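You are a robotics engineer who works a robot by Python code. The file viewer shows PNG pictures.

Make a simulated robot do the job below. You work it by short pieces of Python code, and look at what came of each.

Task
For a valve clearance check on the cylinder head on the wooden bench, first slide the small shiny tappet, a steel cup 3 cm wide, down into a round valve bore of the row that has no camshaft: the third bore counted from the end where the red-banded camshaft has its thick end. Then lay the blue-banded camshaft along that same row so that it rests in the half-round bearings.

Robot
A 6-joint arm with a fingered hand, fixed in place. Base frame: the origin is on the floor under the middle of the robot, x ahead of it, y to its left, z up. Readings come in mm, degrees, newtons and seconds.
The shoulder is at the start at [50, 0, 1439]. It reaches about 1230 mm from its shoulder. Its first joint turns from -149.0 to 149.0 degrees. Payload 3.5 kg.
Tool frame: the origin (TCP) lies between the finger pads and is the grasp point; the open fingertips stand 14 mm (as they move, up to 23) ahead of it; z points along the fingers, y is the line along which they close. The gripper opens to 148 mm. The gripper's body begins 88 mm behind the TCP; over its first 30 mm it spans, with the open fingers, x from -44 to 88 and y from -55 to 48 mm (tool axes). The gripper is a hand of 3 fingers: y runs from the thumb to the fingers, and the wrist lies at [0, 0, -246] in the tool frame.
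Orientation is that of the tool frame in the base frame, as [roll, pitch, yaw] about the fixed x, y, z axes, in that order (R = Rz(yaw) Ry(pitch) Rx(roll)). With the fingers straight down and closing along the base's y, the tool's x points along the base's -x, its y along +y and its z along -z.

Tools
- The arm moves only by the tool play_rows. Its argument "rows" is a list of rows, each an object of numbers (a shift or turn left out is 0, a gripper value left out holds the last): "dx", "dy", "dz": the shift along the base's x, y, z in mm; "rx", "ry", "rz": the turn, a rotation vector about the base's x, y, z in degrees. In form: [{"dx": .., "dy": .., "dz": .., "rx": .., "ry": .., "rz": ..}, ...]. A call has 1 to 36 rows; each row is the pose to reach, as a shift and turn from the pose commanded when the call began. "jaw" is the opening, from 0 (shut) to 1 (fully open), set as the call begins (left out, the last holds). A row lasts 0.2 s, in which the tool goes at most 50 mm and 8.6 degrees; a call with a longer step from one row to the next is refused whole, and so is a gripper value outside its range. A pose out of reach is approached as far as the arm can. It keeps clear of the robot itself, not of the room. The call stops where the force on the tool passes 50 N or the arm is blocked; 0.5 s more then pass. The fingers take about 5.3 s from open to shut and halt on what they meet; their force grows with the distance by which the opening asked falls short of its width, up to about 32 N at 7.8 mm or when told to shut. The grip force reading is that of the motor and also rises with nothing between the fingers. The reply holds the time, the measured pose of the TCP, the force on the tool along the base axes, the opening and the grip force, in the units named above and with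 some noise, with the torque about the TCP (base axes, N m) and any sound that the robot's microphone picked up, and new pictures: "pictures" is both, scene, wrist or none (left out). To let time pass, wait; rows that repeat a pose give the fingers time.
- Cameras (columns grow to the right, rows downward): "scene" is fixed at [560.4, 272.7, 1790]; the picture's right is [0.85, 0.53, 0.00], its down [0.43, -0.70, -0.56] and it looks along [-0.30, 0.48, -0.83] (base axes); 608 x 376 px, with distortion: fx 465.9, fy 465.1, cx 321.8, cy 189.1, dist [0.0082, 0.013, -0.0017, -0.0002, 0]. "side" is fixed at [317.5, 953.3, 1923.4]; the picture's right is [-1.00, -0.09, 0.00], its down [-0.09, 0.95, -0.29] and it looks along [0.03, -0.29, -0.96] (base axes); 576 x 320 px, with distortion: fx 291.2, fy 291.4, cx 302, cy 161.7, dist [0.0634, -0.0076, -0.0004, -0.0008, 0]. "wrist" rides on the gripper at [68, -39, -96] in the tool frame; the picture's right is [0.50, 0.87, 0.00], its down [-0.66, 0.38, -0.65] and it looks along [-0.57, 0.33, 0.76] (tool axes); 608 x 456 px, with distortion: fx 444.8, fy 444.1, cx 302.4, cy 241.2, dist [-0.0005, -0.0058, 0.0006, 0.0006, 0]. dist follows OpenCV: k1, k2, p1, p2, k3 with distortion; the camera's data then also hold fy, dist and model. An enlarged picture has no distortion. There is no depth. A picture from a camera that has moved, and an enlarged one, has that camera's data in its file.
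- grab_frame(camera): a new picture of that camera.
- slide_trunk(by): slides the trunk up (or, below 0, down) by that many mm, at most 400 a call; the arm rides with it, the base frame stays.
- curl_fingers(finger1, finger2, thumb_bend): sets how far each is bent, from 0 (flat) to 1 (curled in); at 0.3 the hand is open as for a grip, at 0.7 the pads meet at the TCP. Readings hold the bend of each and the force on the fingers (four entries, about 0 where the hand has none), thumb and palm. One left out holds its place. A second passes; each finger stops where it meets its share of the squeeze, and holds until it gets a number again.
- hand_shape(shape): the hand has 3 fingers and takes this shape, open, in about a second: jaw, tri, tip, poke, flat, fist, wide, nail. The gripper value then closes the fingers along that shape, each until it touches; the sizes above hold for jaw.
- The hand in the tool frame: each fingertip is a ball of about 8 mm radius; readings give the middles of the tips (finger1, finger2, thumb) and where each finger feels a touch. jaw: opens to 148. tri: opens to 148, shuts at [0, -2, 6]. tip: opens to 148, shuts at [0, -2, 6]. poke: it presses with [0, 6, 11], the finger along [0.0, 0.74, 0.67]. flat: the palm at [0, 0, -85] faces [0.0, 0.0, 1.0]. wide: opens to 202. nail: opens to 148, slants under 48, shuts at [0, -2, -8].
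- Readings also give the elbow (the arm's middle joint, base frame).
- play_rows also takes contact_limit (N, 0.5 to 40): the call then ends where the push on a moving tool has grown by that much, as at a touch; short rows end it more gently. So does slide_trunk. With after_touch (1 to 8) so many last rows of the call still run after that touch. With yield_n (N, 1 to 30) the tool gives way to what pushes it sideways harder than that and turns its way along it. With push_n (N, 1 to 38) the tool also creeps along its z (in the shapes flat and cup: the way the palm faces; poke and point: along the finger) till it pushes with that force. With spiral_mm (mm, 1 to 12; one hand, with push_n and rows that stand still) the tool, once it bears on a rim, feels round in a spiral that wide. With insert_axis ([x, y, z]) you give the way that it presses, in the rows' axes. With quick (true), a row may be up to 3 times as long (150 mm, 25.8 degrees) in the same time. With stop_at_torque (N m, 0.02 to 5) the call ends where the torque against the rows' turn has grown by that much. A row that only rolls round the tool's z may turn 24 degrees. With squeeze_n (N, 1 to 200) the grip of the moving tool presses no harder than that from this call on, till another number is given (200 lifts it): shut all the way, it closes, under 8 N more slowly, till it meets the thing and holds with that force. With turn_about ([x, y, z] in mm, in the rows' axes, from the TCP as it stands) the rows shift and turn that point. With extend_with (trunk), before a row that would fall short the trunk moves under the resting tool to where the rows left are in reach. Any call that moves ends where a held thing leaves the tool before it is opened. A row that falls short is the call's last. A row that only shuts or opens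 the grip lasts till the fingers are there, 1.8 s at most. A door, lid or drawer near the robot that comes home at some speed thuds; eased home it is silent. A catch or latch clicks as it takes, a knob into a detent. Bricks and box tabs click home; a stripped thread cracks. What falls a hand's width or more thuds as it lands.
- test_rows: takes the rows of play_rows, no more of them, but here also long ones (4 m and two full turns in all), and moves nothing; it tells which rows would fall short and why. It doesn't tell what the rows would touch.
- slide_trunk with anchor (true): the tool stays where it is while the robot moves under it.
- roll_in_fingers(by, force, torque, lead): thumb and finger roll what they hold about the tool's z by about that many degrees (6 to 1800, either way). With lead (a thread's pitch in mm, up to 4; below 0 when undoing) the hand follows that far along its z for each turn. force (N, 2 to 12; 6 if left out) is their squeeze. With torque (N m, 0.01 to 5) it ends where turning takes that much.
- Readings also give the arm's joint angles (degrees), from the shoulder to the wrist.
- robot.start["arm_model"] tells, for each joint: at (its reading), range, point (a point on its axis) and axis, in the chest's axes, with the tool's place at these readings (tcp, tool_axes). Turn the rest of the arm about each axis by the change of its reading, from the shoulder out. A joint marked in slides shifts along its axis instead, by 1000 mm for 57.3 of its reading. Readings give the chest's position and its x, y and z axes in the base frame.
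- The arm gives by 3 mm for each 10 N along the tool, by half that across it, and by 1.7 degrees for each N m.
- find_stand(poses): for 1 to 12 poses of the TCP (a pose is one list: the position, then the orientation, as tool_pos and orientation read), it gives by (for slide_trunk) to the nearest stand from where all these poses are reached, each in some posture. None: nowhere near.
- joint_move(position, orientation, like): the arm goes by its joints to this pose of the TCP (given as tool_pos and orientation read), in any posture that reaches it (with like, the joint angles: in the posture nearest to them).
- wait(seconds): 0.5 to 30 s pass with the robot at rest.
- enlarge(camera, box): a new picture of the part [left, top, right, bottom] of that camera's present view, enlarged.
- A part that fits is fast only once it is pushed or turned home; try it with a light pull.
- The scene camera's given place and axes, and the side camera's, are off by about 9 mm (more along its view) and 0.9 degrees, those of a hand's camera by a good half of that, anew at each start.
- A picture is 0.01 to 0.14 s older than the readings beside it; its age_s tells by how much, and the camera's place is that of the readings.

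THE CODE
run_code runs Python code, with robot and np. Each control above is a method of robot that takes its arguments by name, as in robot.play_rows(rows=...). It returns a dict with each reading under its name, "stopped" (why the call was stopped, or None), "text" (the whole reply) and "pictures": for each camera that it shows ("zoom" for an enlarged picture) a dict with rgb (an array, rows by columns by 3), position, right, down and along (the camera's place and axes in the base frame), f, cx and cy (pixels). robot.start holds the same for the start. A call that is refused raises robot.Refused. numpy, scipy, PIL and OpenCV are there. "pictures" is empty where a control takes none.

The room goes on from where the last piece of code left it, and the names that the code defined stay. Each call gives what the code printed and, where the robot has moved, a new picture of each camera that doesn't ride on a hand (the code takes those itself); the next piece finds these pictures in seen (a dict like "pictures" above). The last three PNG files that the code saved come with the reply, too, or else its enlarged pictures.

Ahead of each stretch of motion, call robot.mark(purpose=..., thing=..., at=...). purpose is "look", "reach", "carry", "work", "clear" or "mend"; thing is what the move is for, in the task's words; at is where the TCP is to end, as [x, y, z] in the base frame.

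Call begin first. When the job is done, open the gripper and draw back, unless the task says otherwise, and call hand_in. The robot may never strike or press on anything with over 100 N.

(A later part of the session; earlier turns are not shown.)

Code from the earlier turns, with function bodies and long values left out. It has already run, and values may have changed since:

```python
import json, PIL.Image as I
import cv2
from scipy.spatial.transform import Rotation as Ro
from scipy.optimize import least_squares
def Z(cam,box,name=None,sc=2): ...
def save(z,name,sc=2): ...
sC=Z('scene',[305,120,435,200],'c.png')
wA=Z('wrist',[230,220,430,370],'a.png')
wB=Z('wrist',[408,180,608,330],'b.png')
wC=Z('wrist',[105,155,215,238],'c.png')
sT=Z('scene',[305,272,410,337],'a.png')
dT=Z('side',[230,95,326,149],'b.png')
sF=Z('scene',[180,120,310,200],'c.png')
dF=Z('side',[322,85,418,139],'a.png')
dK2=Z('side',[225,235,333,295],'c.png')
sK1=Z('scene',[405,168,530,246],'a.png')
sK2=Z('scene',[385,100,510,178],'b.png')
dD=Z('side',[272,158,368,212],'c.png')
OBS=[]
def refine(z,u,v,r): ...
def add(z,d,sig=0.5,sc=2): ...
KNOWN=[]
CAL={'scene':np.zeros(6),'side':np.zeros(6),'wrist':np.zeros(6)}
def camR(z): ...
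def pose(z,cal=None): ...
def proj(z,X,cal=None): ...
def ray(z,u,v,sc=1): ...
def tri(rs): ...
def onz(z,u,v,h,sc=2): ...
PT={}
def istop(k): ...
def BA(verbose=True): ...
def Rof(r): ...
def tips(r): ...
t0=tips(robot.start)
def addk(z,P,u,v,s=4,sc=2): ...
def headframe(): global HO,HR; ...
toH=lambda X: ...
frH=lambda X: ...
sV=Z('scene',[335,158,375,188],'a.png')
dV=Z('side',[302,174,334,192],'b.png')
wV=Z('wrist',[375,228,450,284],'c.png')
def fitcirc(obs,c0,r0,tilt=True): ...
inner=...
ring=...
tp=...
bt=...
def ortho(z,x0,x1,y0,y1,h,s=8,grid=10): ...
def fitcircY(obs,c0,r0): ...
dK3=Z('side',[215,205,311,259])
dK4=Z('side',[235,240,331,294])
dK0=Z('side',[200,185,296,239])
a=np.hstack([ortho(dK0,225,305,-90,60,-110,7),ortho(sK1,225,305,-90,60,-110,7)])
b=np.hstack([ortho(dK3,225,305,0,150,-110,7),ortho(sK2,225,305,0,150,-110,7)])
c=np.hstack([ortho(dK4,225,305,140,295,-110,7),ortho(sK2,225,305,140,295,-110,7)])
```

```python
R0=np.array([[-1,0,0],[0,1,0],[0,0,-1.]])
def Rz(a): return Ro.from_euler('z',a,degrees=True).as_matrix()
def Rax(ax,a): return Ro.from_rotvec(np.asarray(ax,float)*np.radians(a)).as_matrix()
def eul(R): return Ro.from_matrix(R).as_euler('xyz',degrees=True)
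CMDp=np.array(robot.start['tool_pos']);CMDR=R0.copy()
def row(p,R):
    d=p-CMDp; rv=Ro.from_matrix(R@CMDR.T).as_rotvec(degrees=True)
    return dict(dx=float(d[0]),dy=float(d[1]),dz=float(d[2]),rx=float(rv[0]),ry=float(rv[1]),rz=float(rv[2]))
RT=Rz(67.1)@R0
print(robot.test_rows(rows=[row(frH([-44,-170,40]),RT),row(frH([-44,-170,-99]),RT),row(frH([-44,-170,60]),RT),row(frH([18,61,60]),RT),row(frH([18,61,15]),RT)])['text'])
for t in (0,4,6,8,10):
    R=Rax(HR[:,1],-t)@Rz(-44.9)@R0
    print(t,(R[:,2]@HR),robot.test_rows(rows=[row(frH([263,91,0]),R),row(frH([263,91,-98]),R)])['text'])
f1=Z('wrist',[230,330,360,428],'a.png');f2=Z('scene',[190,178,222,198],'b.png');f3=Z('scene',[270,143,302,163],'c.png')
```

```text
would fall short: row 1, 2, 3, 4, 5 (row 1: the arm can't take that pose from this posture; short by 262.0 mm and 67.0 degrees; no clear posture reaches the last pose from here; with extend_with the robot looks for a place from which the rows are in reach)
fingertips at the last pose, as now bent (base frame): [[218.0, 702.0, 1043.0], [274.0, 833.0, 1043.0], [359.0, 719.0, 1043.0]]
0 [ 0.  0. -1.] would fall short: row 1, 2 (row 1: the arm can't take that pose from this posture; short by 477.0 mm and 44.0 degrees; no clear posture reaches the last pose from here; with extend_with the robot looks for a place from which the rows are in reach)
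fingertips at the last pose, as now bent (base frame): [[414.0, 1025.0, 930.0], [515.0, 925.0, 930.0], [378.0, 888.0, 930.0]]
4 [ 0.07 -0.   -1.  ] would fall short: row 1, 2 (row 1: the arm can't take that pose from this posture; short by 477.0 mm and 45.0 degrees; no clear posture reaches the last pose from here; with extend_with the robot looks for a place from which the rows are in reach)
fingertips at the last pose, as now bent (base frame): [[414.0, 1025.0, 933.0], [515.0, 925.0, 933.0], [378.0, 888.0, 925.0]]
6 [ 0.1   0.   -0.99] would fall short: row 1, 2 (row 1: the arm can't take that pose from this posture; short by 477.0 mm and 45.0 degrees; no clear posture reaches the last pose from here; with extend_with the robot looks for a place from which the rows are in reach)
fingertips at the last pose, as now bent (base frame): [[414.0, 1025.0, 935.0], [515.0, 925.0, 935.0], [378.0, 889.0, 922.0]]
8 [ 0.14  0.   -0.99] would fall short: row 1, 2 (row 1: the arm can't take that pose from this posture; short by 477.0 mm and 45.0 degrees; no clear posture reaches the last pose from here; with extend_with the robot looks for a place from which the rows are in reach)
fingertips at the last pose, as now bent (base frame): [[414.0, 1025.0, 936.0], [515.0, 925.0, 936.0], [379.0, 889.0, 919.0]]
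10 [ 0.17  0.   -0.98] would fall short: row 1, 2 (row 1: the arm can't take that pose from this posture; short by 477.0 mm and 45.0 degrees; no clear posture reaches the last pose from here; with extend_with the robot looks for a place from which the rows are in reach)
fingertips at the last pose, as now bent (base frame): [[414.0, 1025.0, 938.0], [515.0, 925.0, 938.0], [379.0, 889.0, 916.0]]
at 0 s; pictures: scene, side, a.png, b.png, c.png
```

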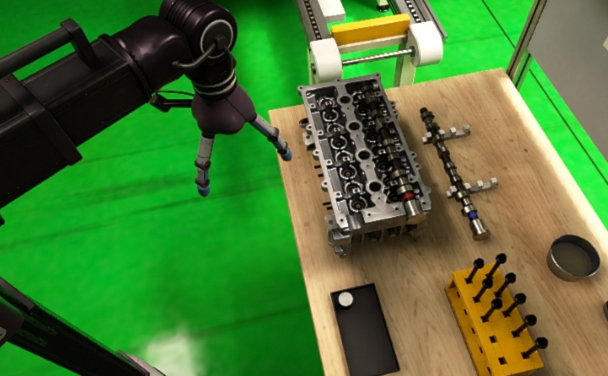

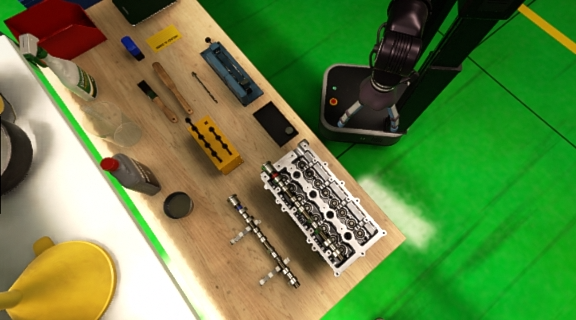

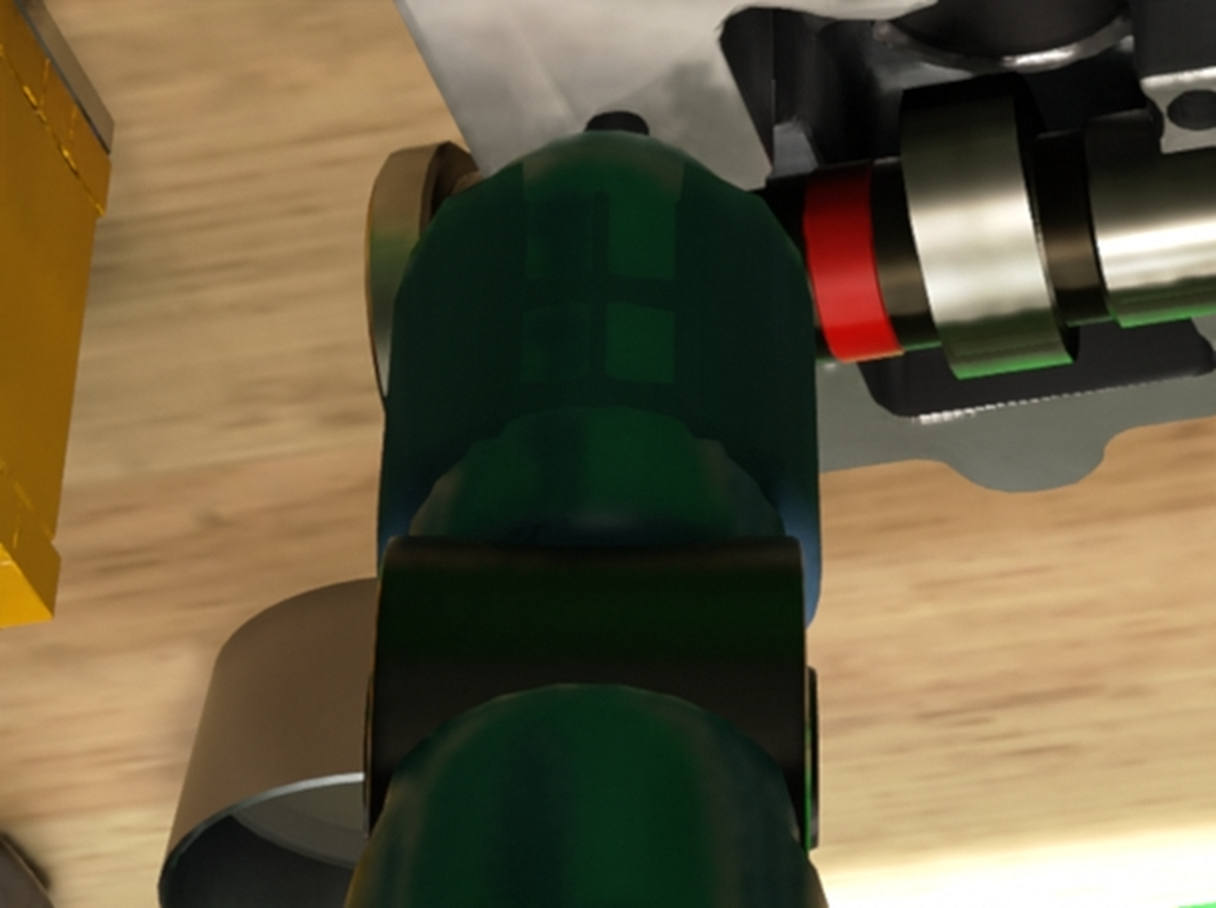

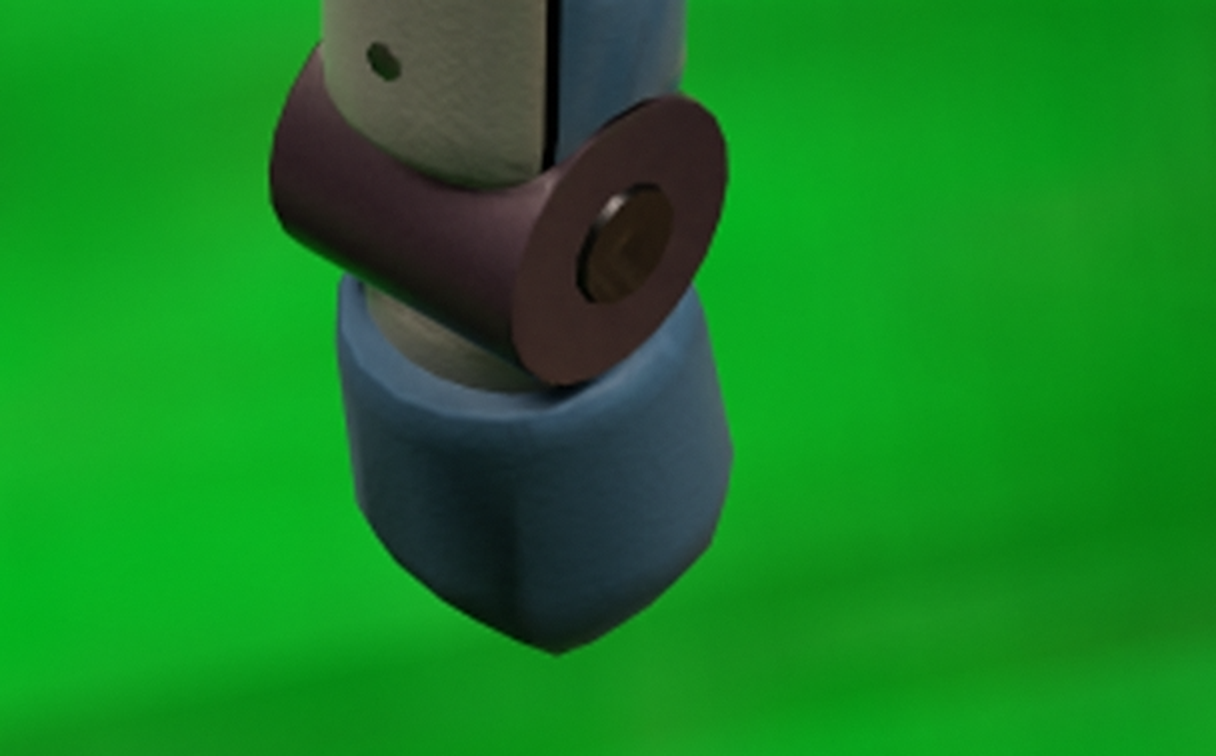

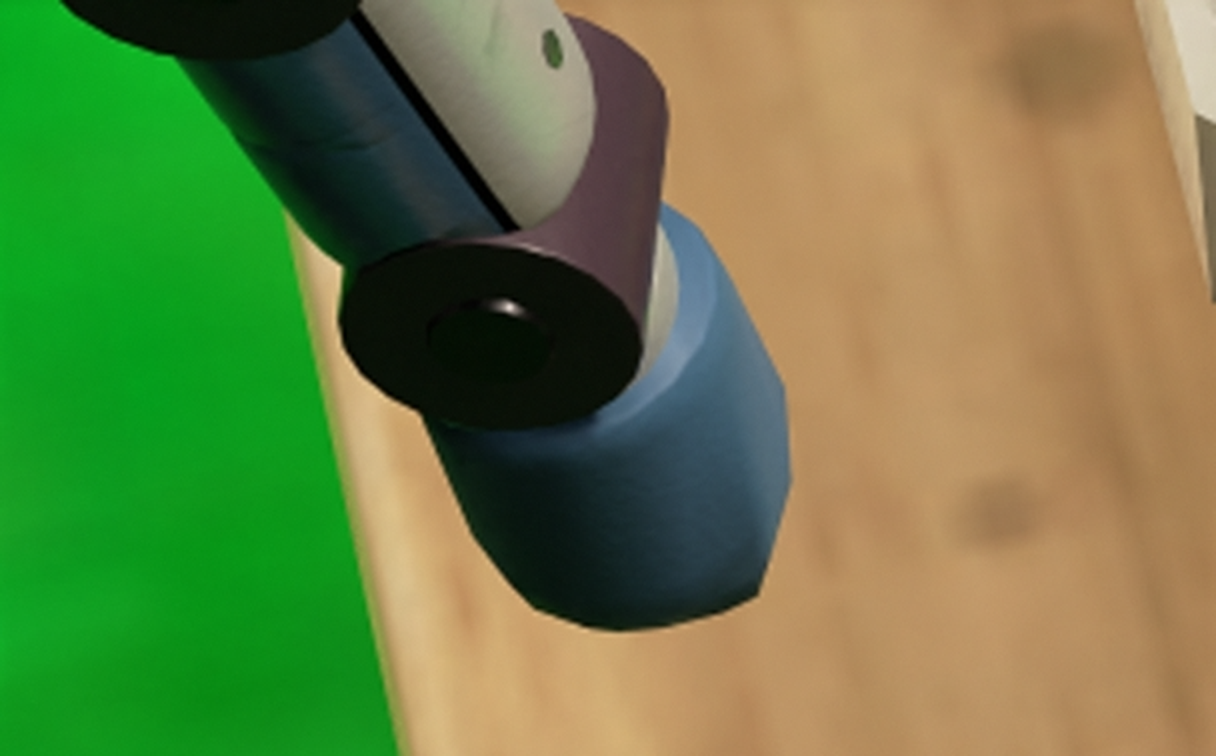

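```python
for dz in (-10,-20,-30,-40,-50,-60,-80,-120):
    print(dz,robot.test_rows(rows=[dict(dz=dz)])['text'].split('\n')[0])
print(robot.test_rows(rows=[dict(dz=-10*i) for i in range(1,20)])['text'].split('\n')[0])
def P6(p,R): return [float(v) for v in list(p)+list(eul(R))]
for h in ([-44,-170,40],[-44,-170,-99],[18,61,15]):
    print(h,robot.find_stand(poses=[P6(frH(h),RT)])['text'])
for t in (0,2,4,6,8,10,12):
    R=Rax(HR[:,1],-t)@Rz(-44.9)@R0
    print(t,robot.find_stand(poses=[P6(frH([263,91,-98]),R)])['text'])
```

```text
-10 would fall short: row 1 (row 1: the arm can't take that pose from this posture; short by 10.0 mm and 0.0 degrees; no clear posture reaches the last pose from here; with extend_with the robot looks for a place from which the rows are in reach)
-20 would fall short: row 1 (row 1: the arm can't take that pose from this posture; short by 20.0 mm and 0.0 degrees; no clear posture reaches the last pose from here; with extend_with the robot looks for a place from which the rows are in reach)
-30 would fall short: row 1 (row 1: the arm can't take that pose from this posture; short by 30.0 mm and 0.0 degrees; no clear posture reaches the last pose from here; with extend_with the robot looks for a place from which the rows are in reach)
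-40 would fall short: row 1 (row 1: the arm can't take that pose from this posture; short by 40.0 mm and 0.0 degrees; no clear posture reaches the last pose from here; with extend_with the robot looks for a place from which the rows are in reach)
-50 would fall short: row 1 (row 1: the arm can't take that pose from this posture; short by 50.0 mm and 0.0 degrees; the last pose is in reach with the trunk moved by -50.0 mm; with extend_with the robot looks for a place from which the rows are in reach)
-60 would fall short: row 1 (row 1: the arm can't take that pose from this posture; short by 60.0 mm and 0.0 degrees; no clear posture reaches the last pose from here; with extend_with the robot looks for a place from which the rows are in reach)
-80 would fall short: row 1 (row 1: the arm can't take that pose from this posture; short by 80.0 mm and 0.0 degrees; no clear posture reaches the last pose from here; with extend_with the robot looks for a place from which the rows are in reach)
-120 would fall short: row 1 (row 1: the arm can't take that pose from this posture; short by 120.0 mm and 0.0 degrees; no clear posture reaches the last pose from here; with extend_with the robot looks for a place from which the rows are in reach)
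would fall short: row 1, 2, 3, 4, 5, 6, 7, 8, 9, 10, 11, 12, 13, 14, 15, 16, 17, 18, 19 (row 1: the arm can't take that pose from this posture; short by 10.0 mm and 0.0 degrees; no clear posture reaches the last pose from here; with extend_with the robot looks for a place from which the rows are in reach)
[-44, -170, 40] by: None
[-44, -170, -99] by: None
[18, 61, 15] by: None
0 by: None
2 by: None
4 by: None
6 by: None
8 by: None
10 by: None
12 by: None
at 0 s; pictures: scene, side
```

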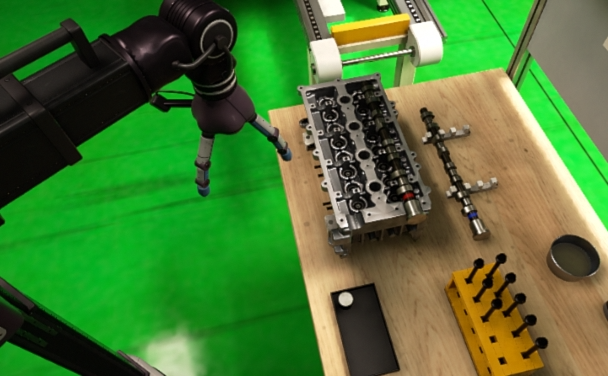

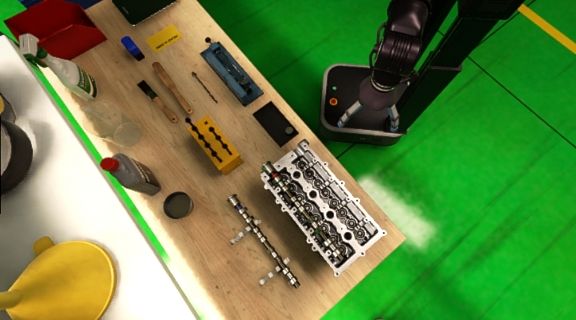

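```python
def lvl(p,R,zw=1439.2):
    p=np.array(p,float); p[2]=zw+245.5*R[2,2]; return p
def T(*prs): return robot.test_rows(rows=[row(lvl(p,R,CMDp[2]-245.5*CMDR[2,2]),R) for p,R in prs])['text'].split('\n')[0]
print(T((frH([-44,-170,0]),RT),(frH([18,61,0]),RT)))
Rc=Rz(-44.9)@R0
for t in (0,2,4,6,8,10,12):
    R=Rax(HR[:,1],-t)@Rc
    p=frH([263,91,0]); wv=p-245.5*R[:,2]
    print(t,np.hypot(wv[0]-50,wv[1]),T((frH([0,111,0]),Rc),(frH([0,111,0]),R),(p,R)))
for t in (10,20,25,28):
    print(t,T((frH([0,111,0]),Rc),*[(frH([0,111,0]),Rax(HR[:,1],a)@Rc) for a in np.linspace(0,t,6)]))
```

```text
every row is in reach
0 1022.0447193528203 would fall short: row 3 (row 3: joint 2, 3 at its end (1 is at the shoulder); short by 32.0 mm and 0.0 degrees; no clear posture reaches the last pose from here; with extend_with the robot looks for a place from which the rows are in reach)
2 1014.1441804079642 would fall short: row 3 (row 3: joint 2, 3 at its end (1 is at the shoulder); short by 23.0 mm and 0.0 degrees; no clear posture reaches the last pose from here; with extend_with the robot looks for a place from which the rows are in reach)
4 1006.264167887185 would fall short: row 3 (row 3: joint 2, 3 at its end (1 is at the shoulder); short by 13.0 mm and 0.0 degrees; no clear posture reaches the last pose from here; with extend_with the robot looks for a place from which the rows are in reach)
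6 998.4144795210096 would fall short: row 3 (row 3: joint 2, 3 at its end (1 is at the shoulder); short by 5.0 mm and 0.0 degrees; no clear posture reaches the last pose from here; with extend_with the robot looks for a place from which the rows are in reach)
8 990.6048395984953 every row is in reach
10 982.8448848083632 every row is in reach
12 975.1441502846585 every row is in reach
10 every row is in reach
20 every row is in reach
25 every row is in reach
28 every row is in reach
at 0 s; pictures: scene, side
```

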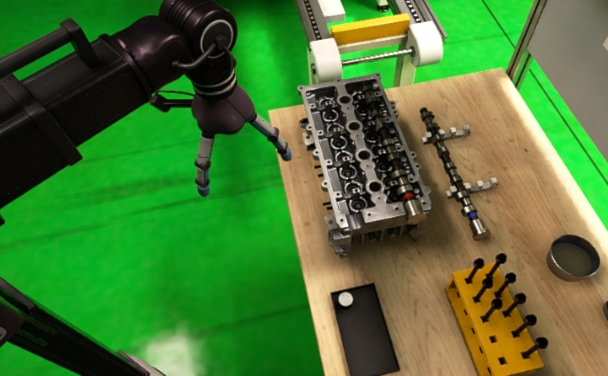

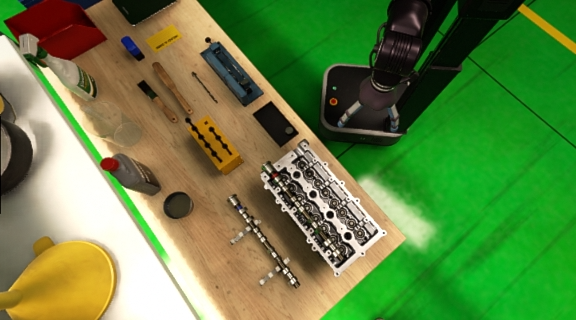

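```python
from scipy.spatial.transform import Slerp
LOG=[]
def show(r):
    LOG.append(r); print(r['text']); print('TCP head',toH(r['tool_pos']),'\ntips head\n',toH(tips(r))); return r
def path(p,R,n,p0=None,Ra=None):
    p0=CMDp if p0 is None else p0; Ra=CMDR if Ra is None else Ra
    sl=Slerp([0,1],Ro.from_matrix([Ra,R])); out=[]
    for i in range(1,n+1):
        t=i/n; s=min(1,t*t*(3-2*t)); out.append((p0+(p-p0)*s,sl(s).as_matrix()))
    return out
def play(prs,**k):
    global CMDp,CMDR
    r=robot.play_rows(rows=[row(p,R) for p,R in prs],**k)
    if r['stopped'] or np.linalg.norm(np.array(r['tool_pos'])-prs[-1][0])>8: CMDp=np.array(r['tool_pos']);CMDR=Rof(r)
    else: CMDp,CMDR=np.array(prs[-1][0]),prs[-1][1]
    return show(r)
def trunk(by,**k):
    global CMDp
    r=robot.slide_trunk(by=float(by),**k)
    if r['stopped']: CMDp=np.array([CMDp[0],CMDp[1],r['tool_pos'][2]])
    else: CMDp=CMDp+[0,0,by]
    return show(r)
TH=np.array([-43.95,-170.17,-107.8])
g=frH(TH+[0,0,8.5])
robot.mark(purpose='reach',thing='tappet',at=[float(v) for v in g])
p=np.array([g[0],g[1],CMDp[2]])
prs=path(p,RT,15)
prs+=[(p+[0,0,d],RT) for d in (-6,-16,-24)]
r=play(prs,jaw=0.28)
```

```text
time: 3.5
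tool_pos: [404.1, 543.8, 1192.5]
orientation: [179.9, 0.2, -112.8]
force: [-0.8, -0.5, -1.0]
ft_torque: [0.02, 0.0, -0.02]
grip_width: 40.9
grasp_force: 0.2
shape: jaw
bend: [0.59, 0.59, 0.59]
finger forces: [0.1, 0.1, 0.0, 0.1, 0.0, 0.0]
fingertips: [[24.1, 13.3, 5.3], [-23.8, 14.4, 6.0], [0.0, -29.3, 6.3]]
joint angles: [-56.9, 0.0, 6.0, 6.0, 0.2, -89.9, -100.3]
elbow: [349.6, 458.6, 1436.5]
out of reach, approached as far as the arm can: row 16 (row 16: the arm can't take that pose from this posture; short by 6.0 mm and 0.0 degrees)
joints allow a turn about the tool's z of: [270.0, -70.0]
trunk travel left (down, up): [-954.0, 16.0]
chest position: [0.3, 0.7, 1439.2]
chest axes: [[1.0, 0.0, 0.0001], [0.0, 1.0, -0.0002], [-0.0001, 0.0002, 1.0]]
TCP head [ -44.86 -170.29  157.72] 
tips head
 [[ -72.17 -167.    152.36]
 [ -28.19 -147.99  151.83]
 [ -33.83 -197.43  151.37]]
at 3 s; pictures: scene, side
```

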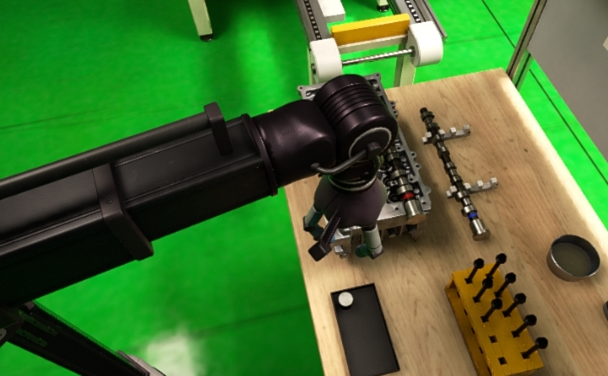

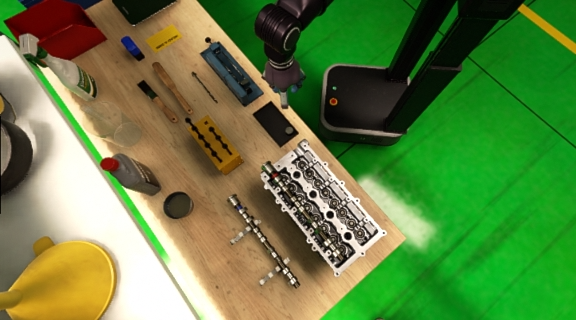

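```python
r1=r
w1=robot.grab_frame(camera='wrist')['pictures']['wrist'];w1['cam']='wrist';save(w1,'a.png')
def Zat(cam,X,hw,name=None,sc=2):
    c=robot.grab_frame(camera=cam)['pictures'][cam];c['cam']=cam
    u,v=proj(c,X);H,W=c['rgb'].shape[:2];hh=hw*H/W
    u=np.clip(u,hw,W-hw);v=np.clip(v,hh,H-hh)
    return Z(cam,[int(round(t)) for t in (u-hw,v-hh,u+hw,v+hh)],name,sc)
s1=Zat('scene',tips(r).mean(0)+[0,0,15],60,'b.png'); d1=Zat('side',tips(r).mean(0)+[0,0,15],45,'c.png')
print(w1['position'],w1['along'])
```

```text
[ 414.8  466.3 1290.1] [-0.08  0.65 -0.75]
at 3 s; pictures: a.png, b.png, c.png
```

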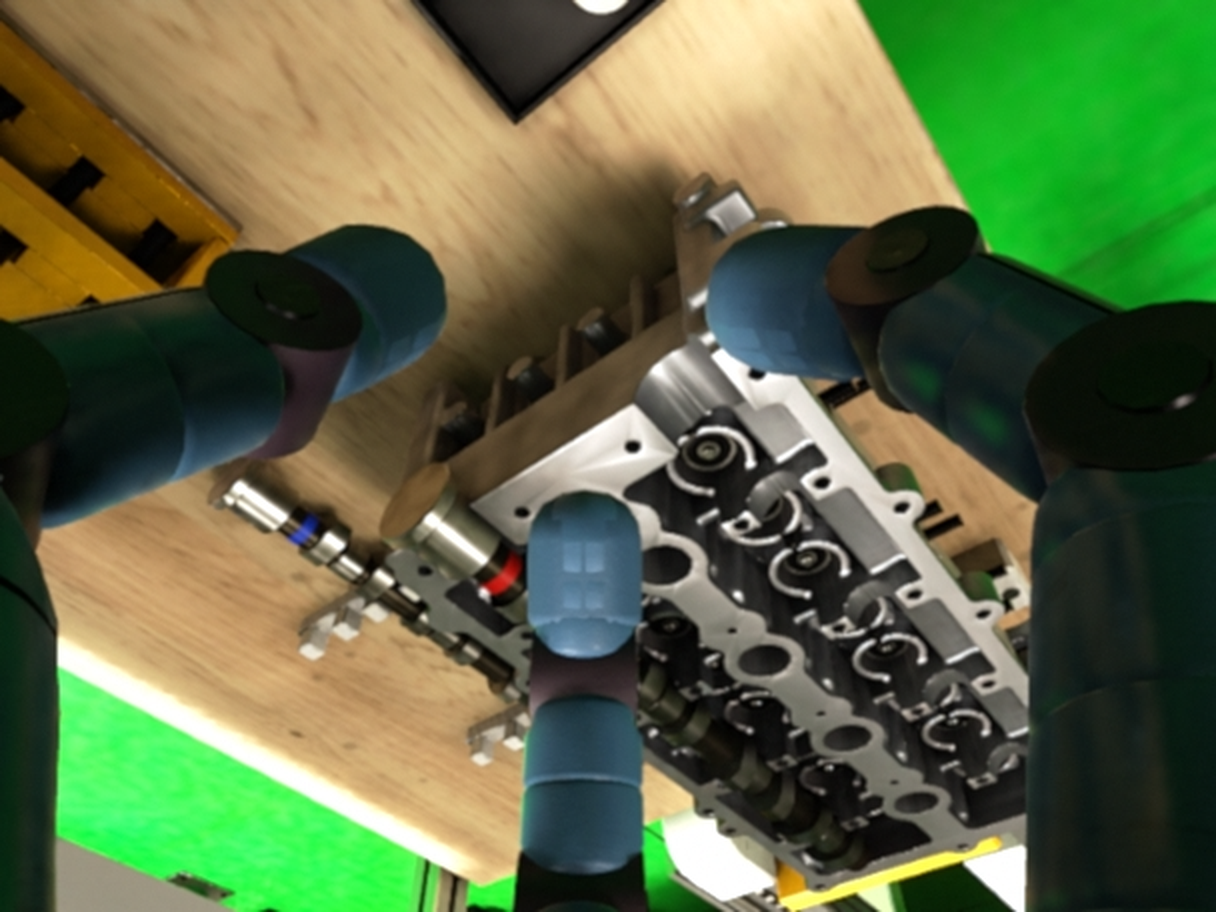

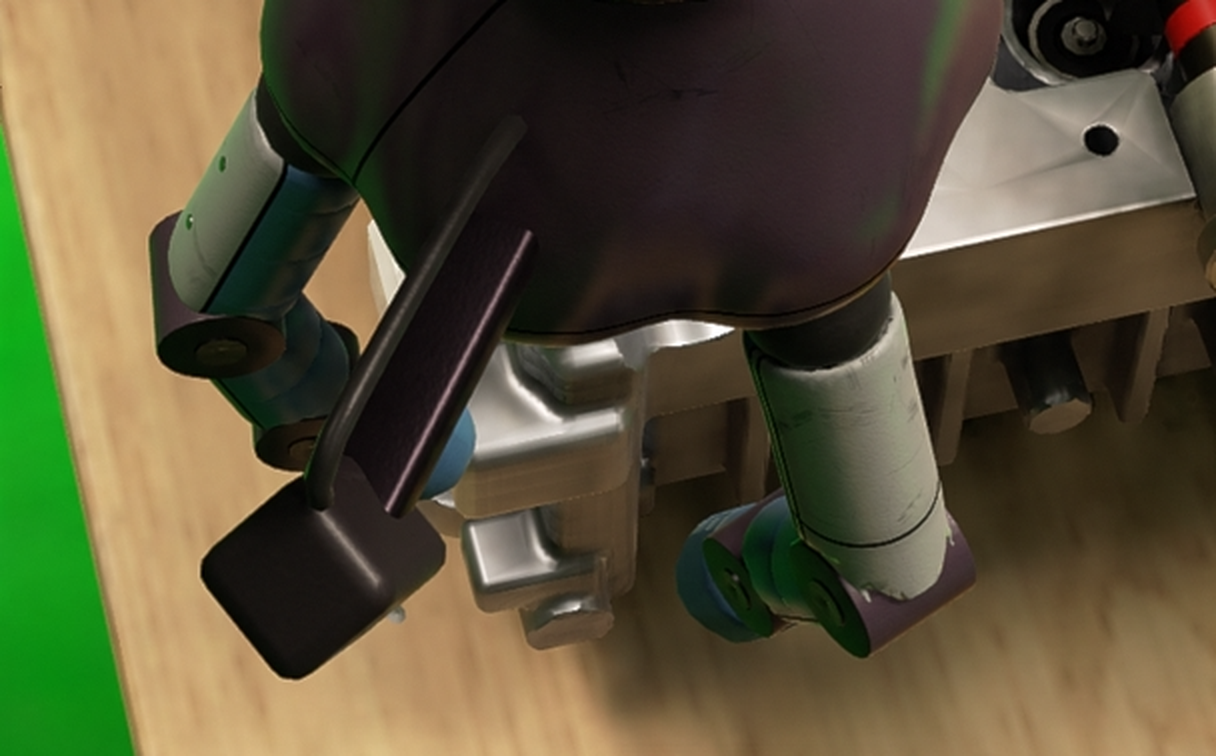

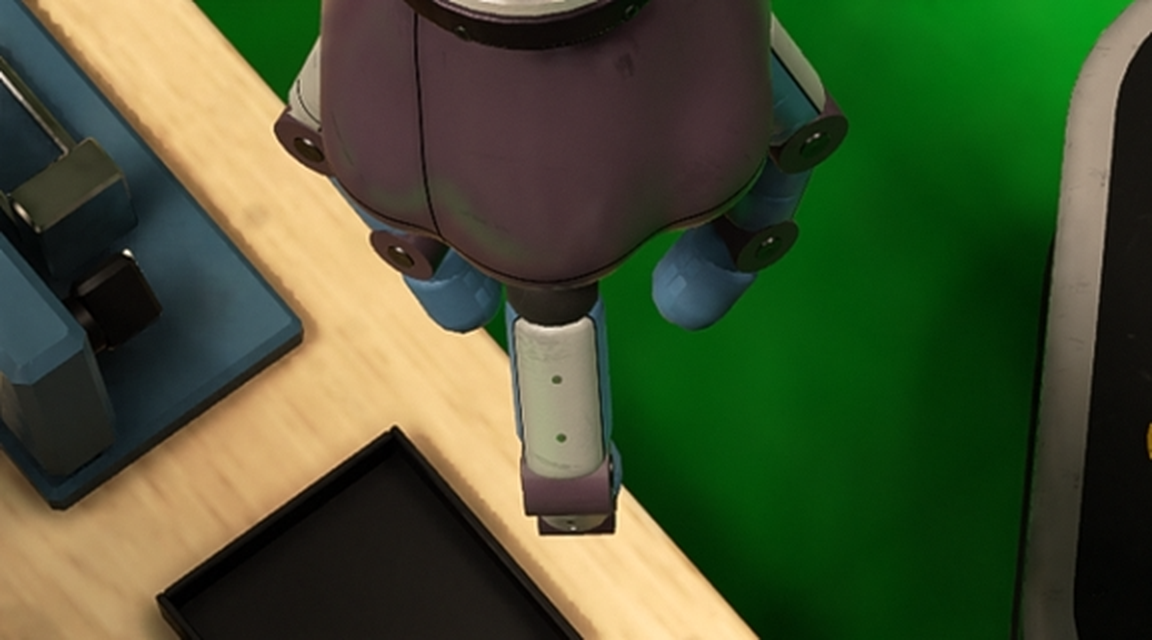

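```python
w1a=Z('wrist',[190,165,400,322],'a.png');w1b=Z('wrist',[330,225,540,382],'b.png');w1c=Z('wrist',[140,95,440,320],'c.png')
for z in (w1,w1a,w1b,w1c): print(z['position'],z['along'].tolist())
print(proj(w1c,tips(r1))*2,proj(d1,tips(r1))*2,proj(s1,tips(r1))*2)
for z in (w1a,w1b):
    print({k:tuple(int(t) for t in proj(z,PT[k])*2) for k in PT if (0<proj(z,PT[k])).all() and (proj(z,PT[k])<[608,454]).all()})
print(Rof(r1).T@(w1['position']-r1['tool_pos']), Rof(robot.start).T@(wA['position']-robot.start['tool_pos']))
print((Rof(r1).T@camR(w1)).tolist(),(Rof(robot.start).T@camR(wA)).tolist())
```

```text
[ 414.8  466.3 1290.1] [-0.0848, 0.6516, -0.7539]
[ 414.8  466.3 1290.1] [-0.0848, 0.6516, -0.7539]
[ 414.8  466.3 1290.1] [-0.0848, 0.6516, -0.7539]
[ 414.8  466.3 1290.1] [-0.0848, 0.6516, -0.7539]
[[1000.34  206.21]
 [ 644.18  674.4 ]
 [ 236.36  192.34]] [[687.63 284.72]
 [585.19 459.21]
 [466.97 289.86]] [[414.3  440.66]
 [676.48 268.09]
 [727.23 574.78]]
{'L0i': (730, 328), 'L0o': (1089, 114), 'L1i': (1042, 555), 'P1': (816, 673), 'R0i': (411, 520), 'R0o': (129, 688), 'R1i': (609, 781), 'R1o': (427, 876), 'S1a': (96, 747), 'V1': (947, 350), 'V2': (1093, 507), 'm0': (702, 565), 'm1': (1015, 860)}
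{'E1': (695, 157), 'E2': (930, 465), 'E3': (1097, 685), 'L1i': (233, 208), 'L1o': (466, 86), 'L2i': (513, 506), 'L2o': (730, 409), 'L3i': (739, 747), 'L3o': (943, 667), 'L4o': (1117, 880), 'P1': (7, 326), 'P2': (300, 600), 'P3': (537, 824), 'R2i': (101, 688), 'R3i': (350, 897), 'V1': (138, 3), 'V2': (284, 160), 'V3': (421, 315), 'V4': (537, 441), 'V5': (651, 568), 'V6': (747, 672), 'V7': (842, 777), 'm1': (206, 513), 'm2': (461, 753)}
[ 66.96 -39.73 -97.9 ] [ 68.4 -39.1 -95.4]
[[0.5015362229693803, -0.6549868492763595, -0.5652023038918333], [0.8651345728421762, 0.3782770700144921, 0.3293153946818109], [-0.0018941812991969946, -0.6541396529612606, 0.7563714209969382]] [[0.5007301500074252, -0.6539773626419668, -0.5670828211340904], [0.8656028639633021, 0.3790658364302784, 0.32717086292936065], [0.0009993858465961651, -0.654692829350735, 0.755894371208477]]
at 3 s; pictures: a.png, b.png, c.png
```

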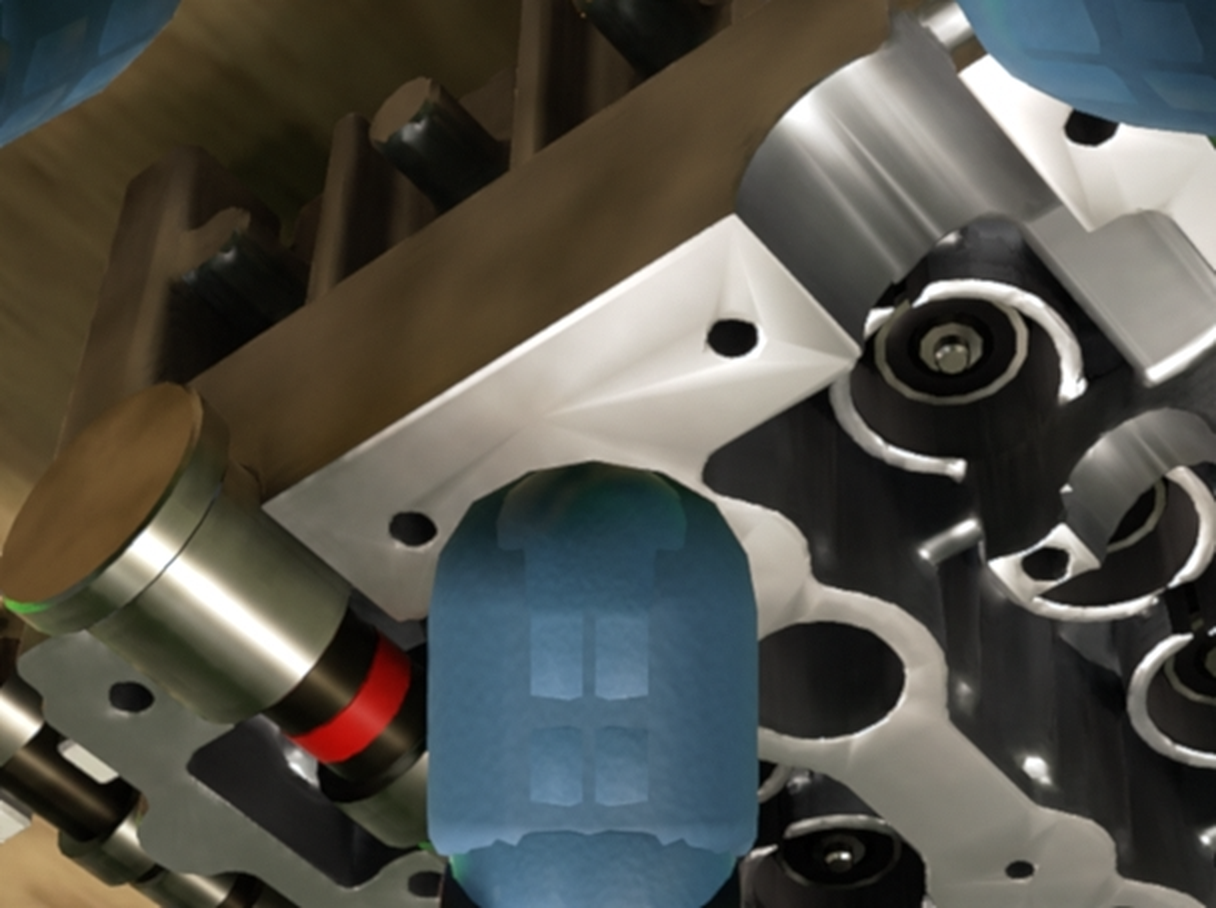

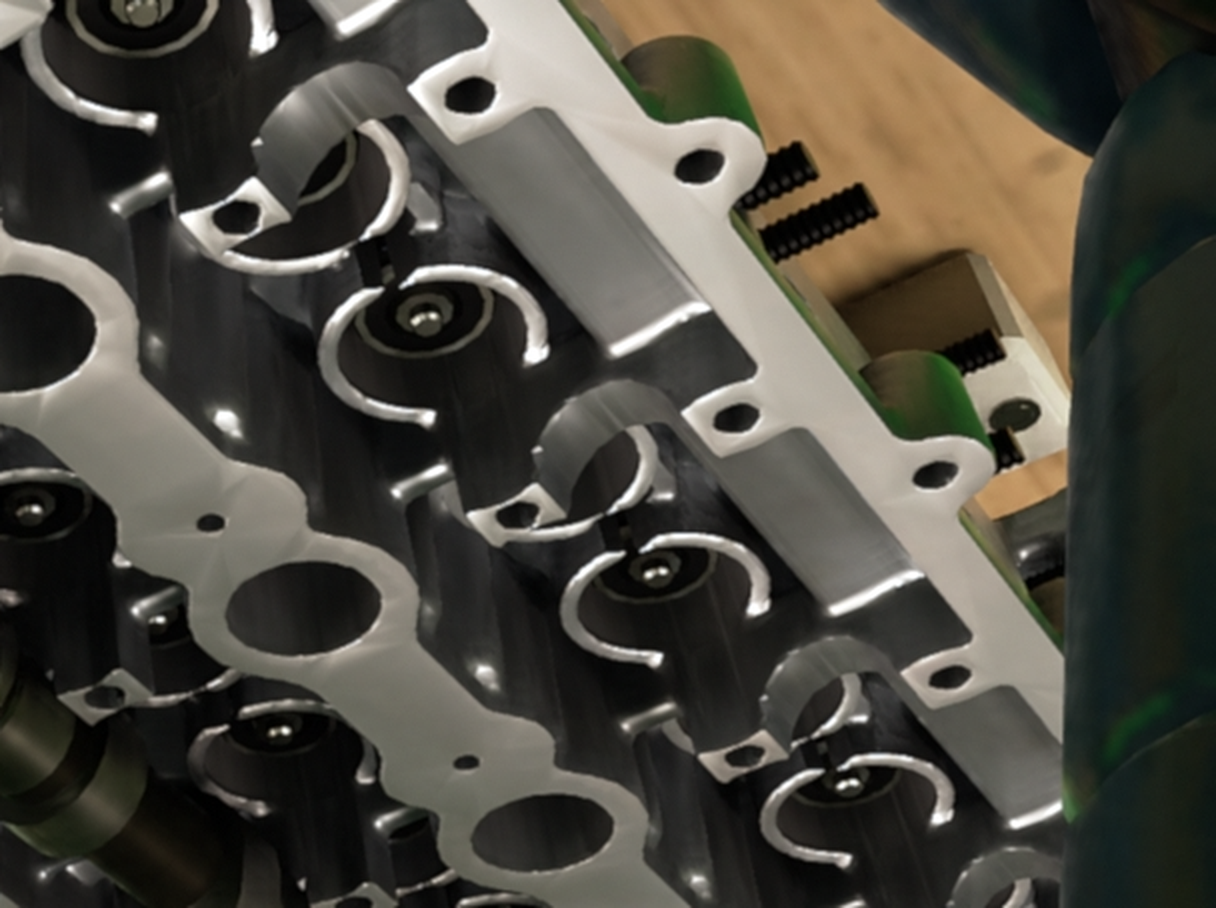

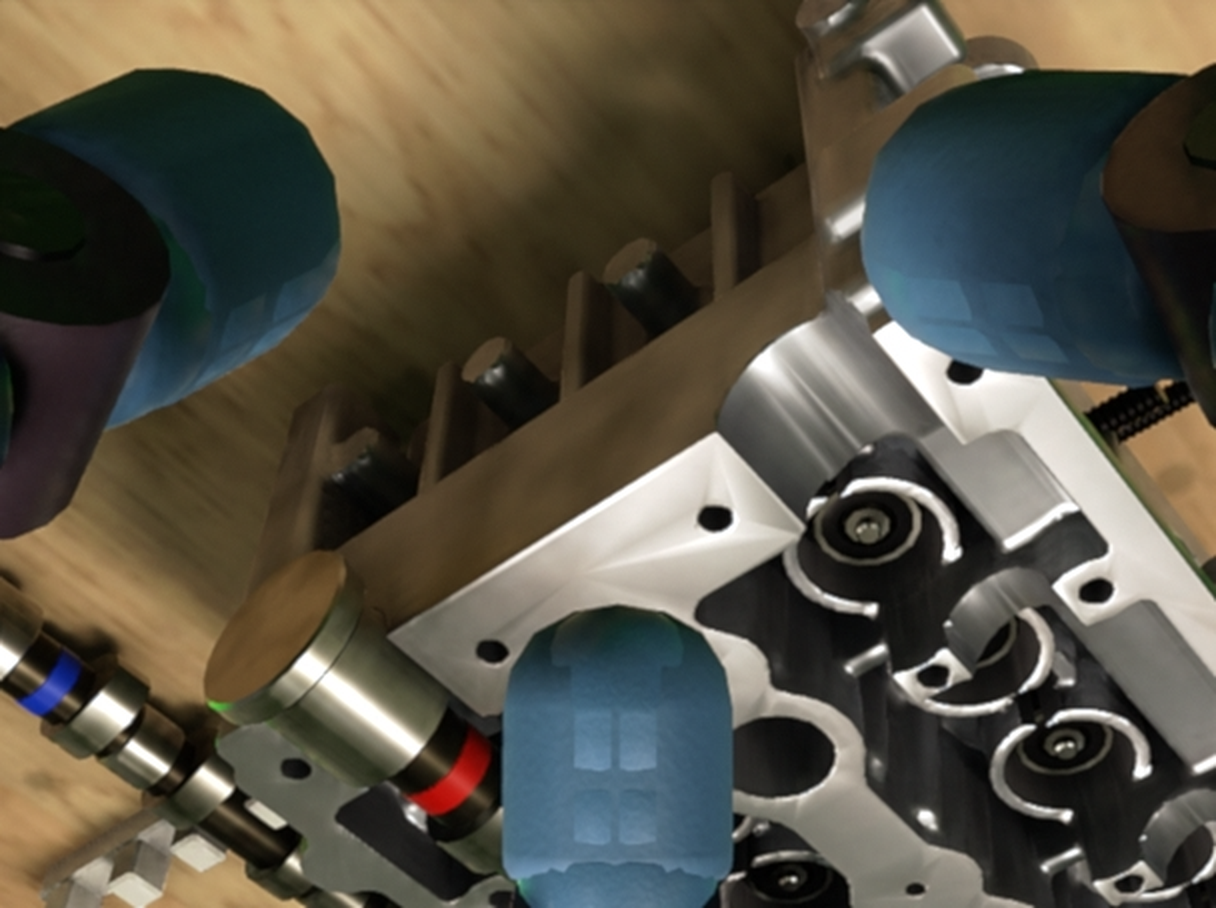

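```python
add(w1a,dict(L0i=(732,337),L0o=(1091,126),L1i=(1046,563),P1=(819,681),R0i=(412,528),R0o=(131,696),V1=(951,357),m1=(1019,869)),0.8)
add(w1b,dict(E1=(700,166),E2=(935,475),L1i=(236,217),L1o=(471,95),L2i=(517,515),L2o=(735,418),L3i=(744,756),L3o=(950,677),P2=(303,608),P3=(542,833),R2i=(104,697),V3=(425,322),V5=(655,574),m1=(210,522),m2=(466,762)),0.8)
# nominal hand camera in tool frame
cR=np.array([[0.5,0.8660,0],[-0.6547,0.378,-0.6547],[-0.567,0.3273,0.7559]]).T
U,_,Vt=np.linalg.svd(cR);cR=U@Vt; cP=np.array([68,-39.2,-95.8])
HP={}  # hand poses: name -> dict(p,R,err)
def newpose(name,r,pics):
    z=[q for q in pics if q['cam']=='wrist'][0]
    Rt=camR(z)@cR.T; pt=np.array(z['position'])-Rt@cP
    Rm=Ro.from_matrix([Rt,Rof(r)]).mean().as_matrix(); pm=(pt+np.array(r['tool_pos']))/2
    HP[name]=dict(p=pm,R=Rm,e=np.zeros(6))
    for q in pics: q['hp']=name
    print(name,pt,r['tool_pos'],eul(Rt),r['orientation'])
def hand(name,cal=None):
    h=HP[name]; e=cal[name] if cal and name in cal else h['e']
    return h['p']+e[:3],Ro.from_rotvec(np.radians(e[3:])).as_matrix()@h['R']
def pose(z,cal=None):
    c=(cal or CAL)[z['cam']]
    if z['cam']=='wrist' and 'hp' in z:
        p,Rh=hand(z['hp'],cal); R=Rh@cR; p=p+Rh@cP
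    else: R=camR(z);p=np.array(z['position'],float)
    return p+R@c[:3], R@Ro.from_rotvec(np.radians(c[3:])).as_matrix()
newpose('h0',robot.start,[wA,wB,wC,wV,f1,f2,f3,sF,dF]);newpose('h1',r1,[w1,w1a,w1b,w1c,s1,d1])
def tipT(rho): return np.array([[rho*.866,rho*.5,5.9],[-rho*.866,rho*.5,5.9],[0,-rho,5.9]])
SIL=[] # (pic, tip in tool frame, [(u,v)] at 2x, sigma mm)
tt=tipT(28.6); t00=tipT(82.2)
SIL+=[(w1c,tt[2],[(195,70),(265,92),(330,170),(338,250),(290,335)],.5),(w1c,tt[0],[(1000,72),(915,110),(866,190),(868,275),(925,345),(985,368)],.5),(w1c,tt[1],[(503,720),(525,645),(618,605),(705,640),(734,720)],.5),
(f1,t00[1],[(392,330),(440,205),(610,130),(765,200),(815,330)],.5),
(d1,tt[0],[(652,290),(662,316),(692,330),(718,320)],.7),(d1,tt[2],[(435,320),(462,332),(490,320),(502,295)],.7),
(s1,tt[2],[(677,580),(690,615),(735,641),(690,535)],.7),
(f2,t00[2],[(357,500),(400,562),(650,600),(712,545),(732,455)],.7),(f3,t00[1],[(470,530),(535,608),(630,631),(720,612),(790,480),(785,390)],.7),
(dF,t00[0],[(818,520),(830,548),(862,558),(895,540),(908,505)],.7),(dF,t00[1],[(195,450),(205,485),(240,500),(272,480)],.7)]
def BA(verbose=False):
    global RB
    names=sorted({o[1] for o in OBS if len({q[0]['hp'] if q[0]['cam']=='wrist' else q[0]['cam'] for q in OBS if q[1]==o[1]})>1})
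    obs=[o for o in OBS if o[1] in names]
    X0=np.array([PT[k] if k in PT else tri([ray(o[0],o[2],o[3]) for o in obs if o[1]==k])[0] for k in names])
    pics={}
    for o in obs: pics.setdefault(id(o[0]),[o[0],[],[],[]]); e=pics[id(o[0])]; e[1].append(names.index(o[1])); e[2].append(o[2:4]); e[3].append(o[4])
    top=[i for i,k in enumerate(names) if istop(k)]; st=[i for i,k in enumerate(names) if k[0]=='S']
    hs=list(HP); n0=19+6*len(hs)
    def f(x,pr=False):
        cal={'scene':x[:6],'side':x[6:12],'wrist':x[12:18]}; X=x[n0:].reshape(-1,3); r=[]
        for i,h in enumerate(hs): cal[h]=x[19+6*i:25+6*i]; r.append(cal[h]/[.5,.5,.5,.1,.1,.1])
        for z,ix,uv,s in pics.values(): r.append(((proj(z,X[ix],cal)-np.array(uv))/np.array(s)[:,None]).ravel())
        for z,t,l,s in SIL:
            ph,Rh=hand(z['hp'],cal); c=ph+Rh@t; p,R=pose(z,cal); l=(np.array(l)+.5)/2-.5
            d=np.c_[(l[:,0]-z['cx'])/z['f'],(l[:,1]-z['cy'])/z['f'],np.ones(len(l))]@R.T; d/=np.linalg.norm(d,axis=1)[:,None]
            q=np.linalg.norm(np.cross(c-p,d),axis=1); r.append((q-x[18])/s)
            if pr: print(z['cam'],z['hp'],q)
        s=np.array([5,5,8,.9,.9,.9])
        r+= [x[:6]/s,x[6:12]/s,x[12:18]/(s*.55),(X[top,2]-X[top,2].mean())/0.3,(X[st,2]-X[st,2].mean())/0.5]
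        return np.concatenate(r)
    x0=np.concatenate([CAL['scene'],CAL['side'],CAL['wrist'],[9.]]+[HP[h]['e'] for h in hs]+[X0.ravel()])
    s=least_squares(f,x0,loss='soft_l1',f_scale=2,max_nfev=15)
    x=s.x; CAL.update(scene=x[:6],side=x[6:12],wrist=x[12:18]); RB=x[18]
    for i,h in enumerate(hs): HP[h]['e']=x[19+6*i:25+6*i]; print(h,HP[h]['e'])
    sd=np.sqrt(np.diag(np.linalg.inv(s.jac.T@s.jac)))
    for i,k in enumerate(names): PT[k]=x[n0+3*i:n0+3+3*i]
    print('rms',np.sqrt(np.mean(s.fun**2)),CAL,'ball',RB,'sd wrist',sd[12:18]); f(x,verbose); headframe()
    for k in ('T','V3','L4o','S1a'): i=names.index(k); print(k,PT[k],toH(PT[k]),sd[n0+3*i:n0+3+3*i])
BA(True); print(HO)
```

```text
h0 [ 170.62  577.78 1193.3 ] [171.0, 577.7, 1193.7] [-179.95    0.03 -179.95] [-180.0, 0.0, 180.0]
h1 [ 404.68  544.44 1194.55] [404.1, 543.8, 1192.5] [ 179.83    0.11 -112.7 ] [179.9, 0.2, -112.8]
h0 [ 0.63 -0.19  0.09 -0.01 -0.01 -0.02]
h1 [-0.5   0.26 -0.07  0.01  0.   -0.01]
rms 0.4594306768958122 {'scene': array([-8.66,  0.05,  0.38, -1.04, -1.74,  0.26]), 'side': array([ 3.19, -1.92,  6.04, -0.67, -0.17, -0.43]), 'wrist': array([ 4.17,  4.6 ,  6.25, -0.21, -0.36,  0.05])} ball 8.923824590653588 sd wrist [0.32 0.31 0.44 0.09 0.1  0.11]
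wrist h1 [9.36 8.95 8.33 8.09 8.37]
wrist h1 [9.12 8.71 8.48 8.6  8.72 9.04]
wrist h1 [8.92 8.75 8.16 8.82 9.27]
wrist h0 [9.09 9.01 8.69 8.96 8.98]
side h1 [8.01 8.79 9.64 9.91]
side h1 [8.82 8.91 8.66 8.69]
scene h1 [8.45 8.81 9.4  8.41]
scene h0 [9.34 8.65 8.83 9.44 9.47]
scene h0 [9.05 9.14 8.97 9.4  8.83 9.39]
side h0 [ 9.33  9.36  9.01  9.02 10.54]
side h0 [9.64 8.94 9.09 9.37]
T [403.07 544.57 929.3 ] [ -43.62 -168.86 -107.13] [0.59 0.55 0.97]
V3 [ 284.65  750.14 1010.76] [ 18.01  60.23 -25.67] [0.63 0.63 0.76]
L4o [ 133.88  850.31 1036.51] [-17.77 237.68   0.08] [0.88 0.83 0.72]
S1a [474.71 882.63 931.58] [ 246.09   19.52 -104.85] [0.93 1.04 1.09]
[ 314.51  694.81 1036.43]
at 3 s; pictures: none, as the robot has not moved
```

```python
CMDp=np.array([g[0],g[1],1193.7]);CMDR=RT.copy(); print(CMDp)
r2=trunk(-222)
w2=Z('wrist',[0,0,608,456],'a.png')
s2=Zat('scene',PT['T']+[0,0,25],45,'b.png'); d2=Zat('side',PT['T']+[0,0,25],36,'c.png')
w2a=Z('wrist',[140,60,440,285])
newpose('h2',r2,[w2,w2a,s2,d2])
```

```text
[ 404.65  544.53 1193.7 ]
time: 6.3
tool_pos: [404.3, 545.0, 971.7]
orientation: [179.9, 0.2, -112.8]
force: [0.9, 0.6, 0.2]
ft_torque: [0.01, 0.01, 0.01]
grip_width: 40.9
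grasp_force: 0.1
shape: jaw
bend: [0.59, 0.59, 0.59]
finger forces: [0.1, 0.0, 0.1, 0.1, 0.1, 0.1]
fingertips: [[24.1, 13.3, 5.3], [-23.8, 14.4, 6.0], [0.0, -29.3, 6.3]]
joint angles: [-56.9, 0.0, 6.0, 6.0, 0.1, -89.8, -100.3]
elbow: [348.7, 461.9, 1217.5]
trunk travel left (down, up): [-732.0, 238.0]
chest position: [0.5, 0.3, 1216.4]
chest axes: [[1.0, 0.0, 0.0], [0.0, 1.0, -0.0002], [0.0, 0.0002, 1.0]]
TCP head [ -42.45 -169.42  -64.73] 
tips head
 [[ -69.77 -166.2   -70.09]
 [ -25.84 -147.08  -70.62]
 [ -31.36 -196.53  -71.08]]
h2 [402.46 543.63 971.04] [404.3, 545.0, 971.7] [ 179.91    0.06 -112.76] [179.9, 0.2, -112.8]
at 6 s; pictures: scene, side, a.png, b.png, c.png
```

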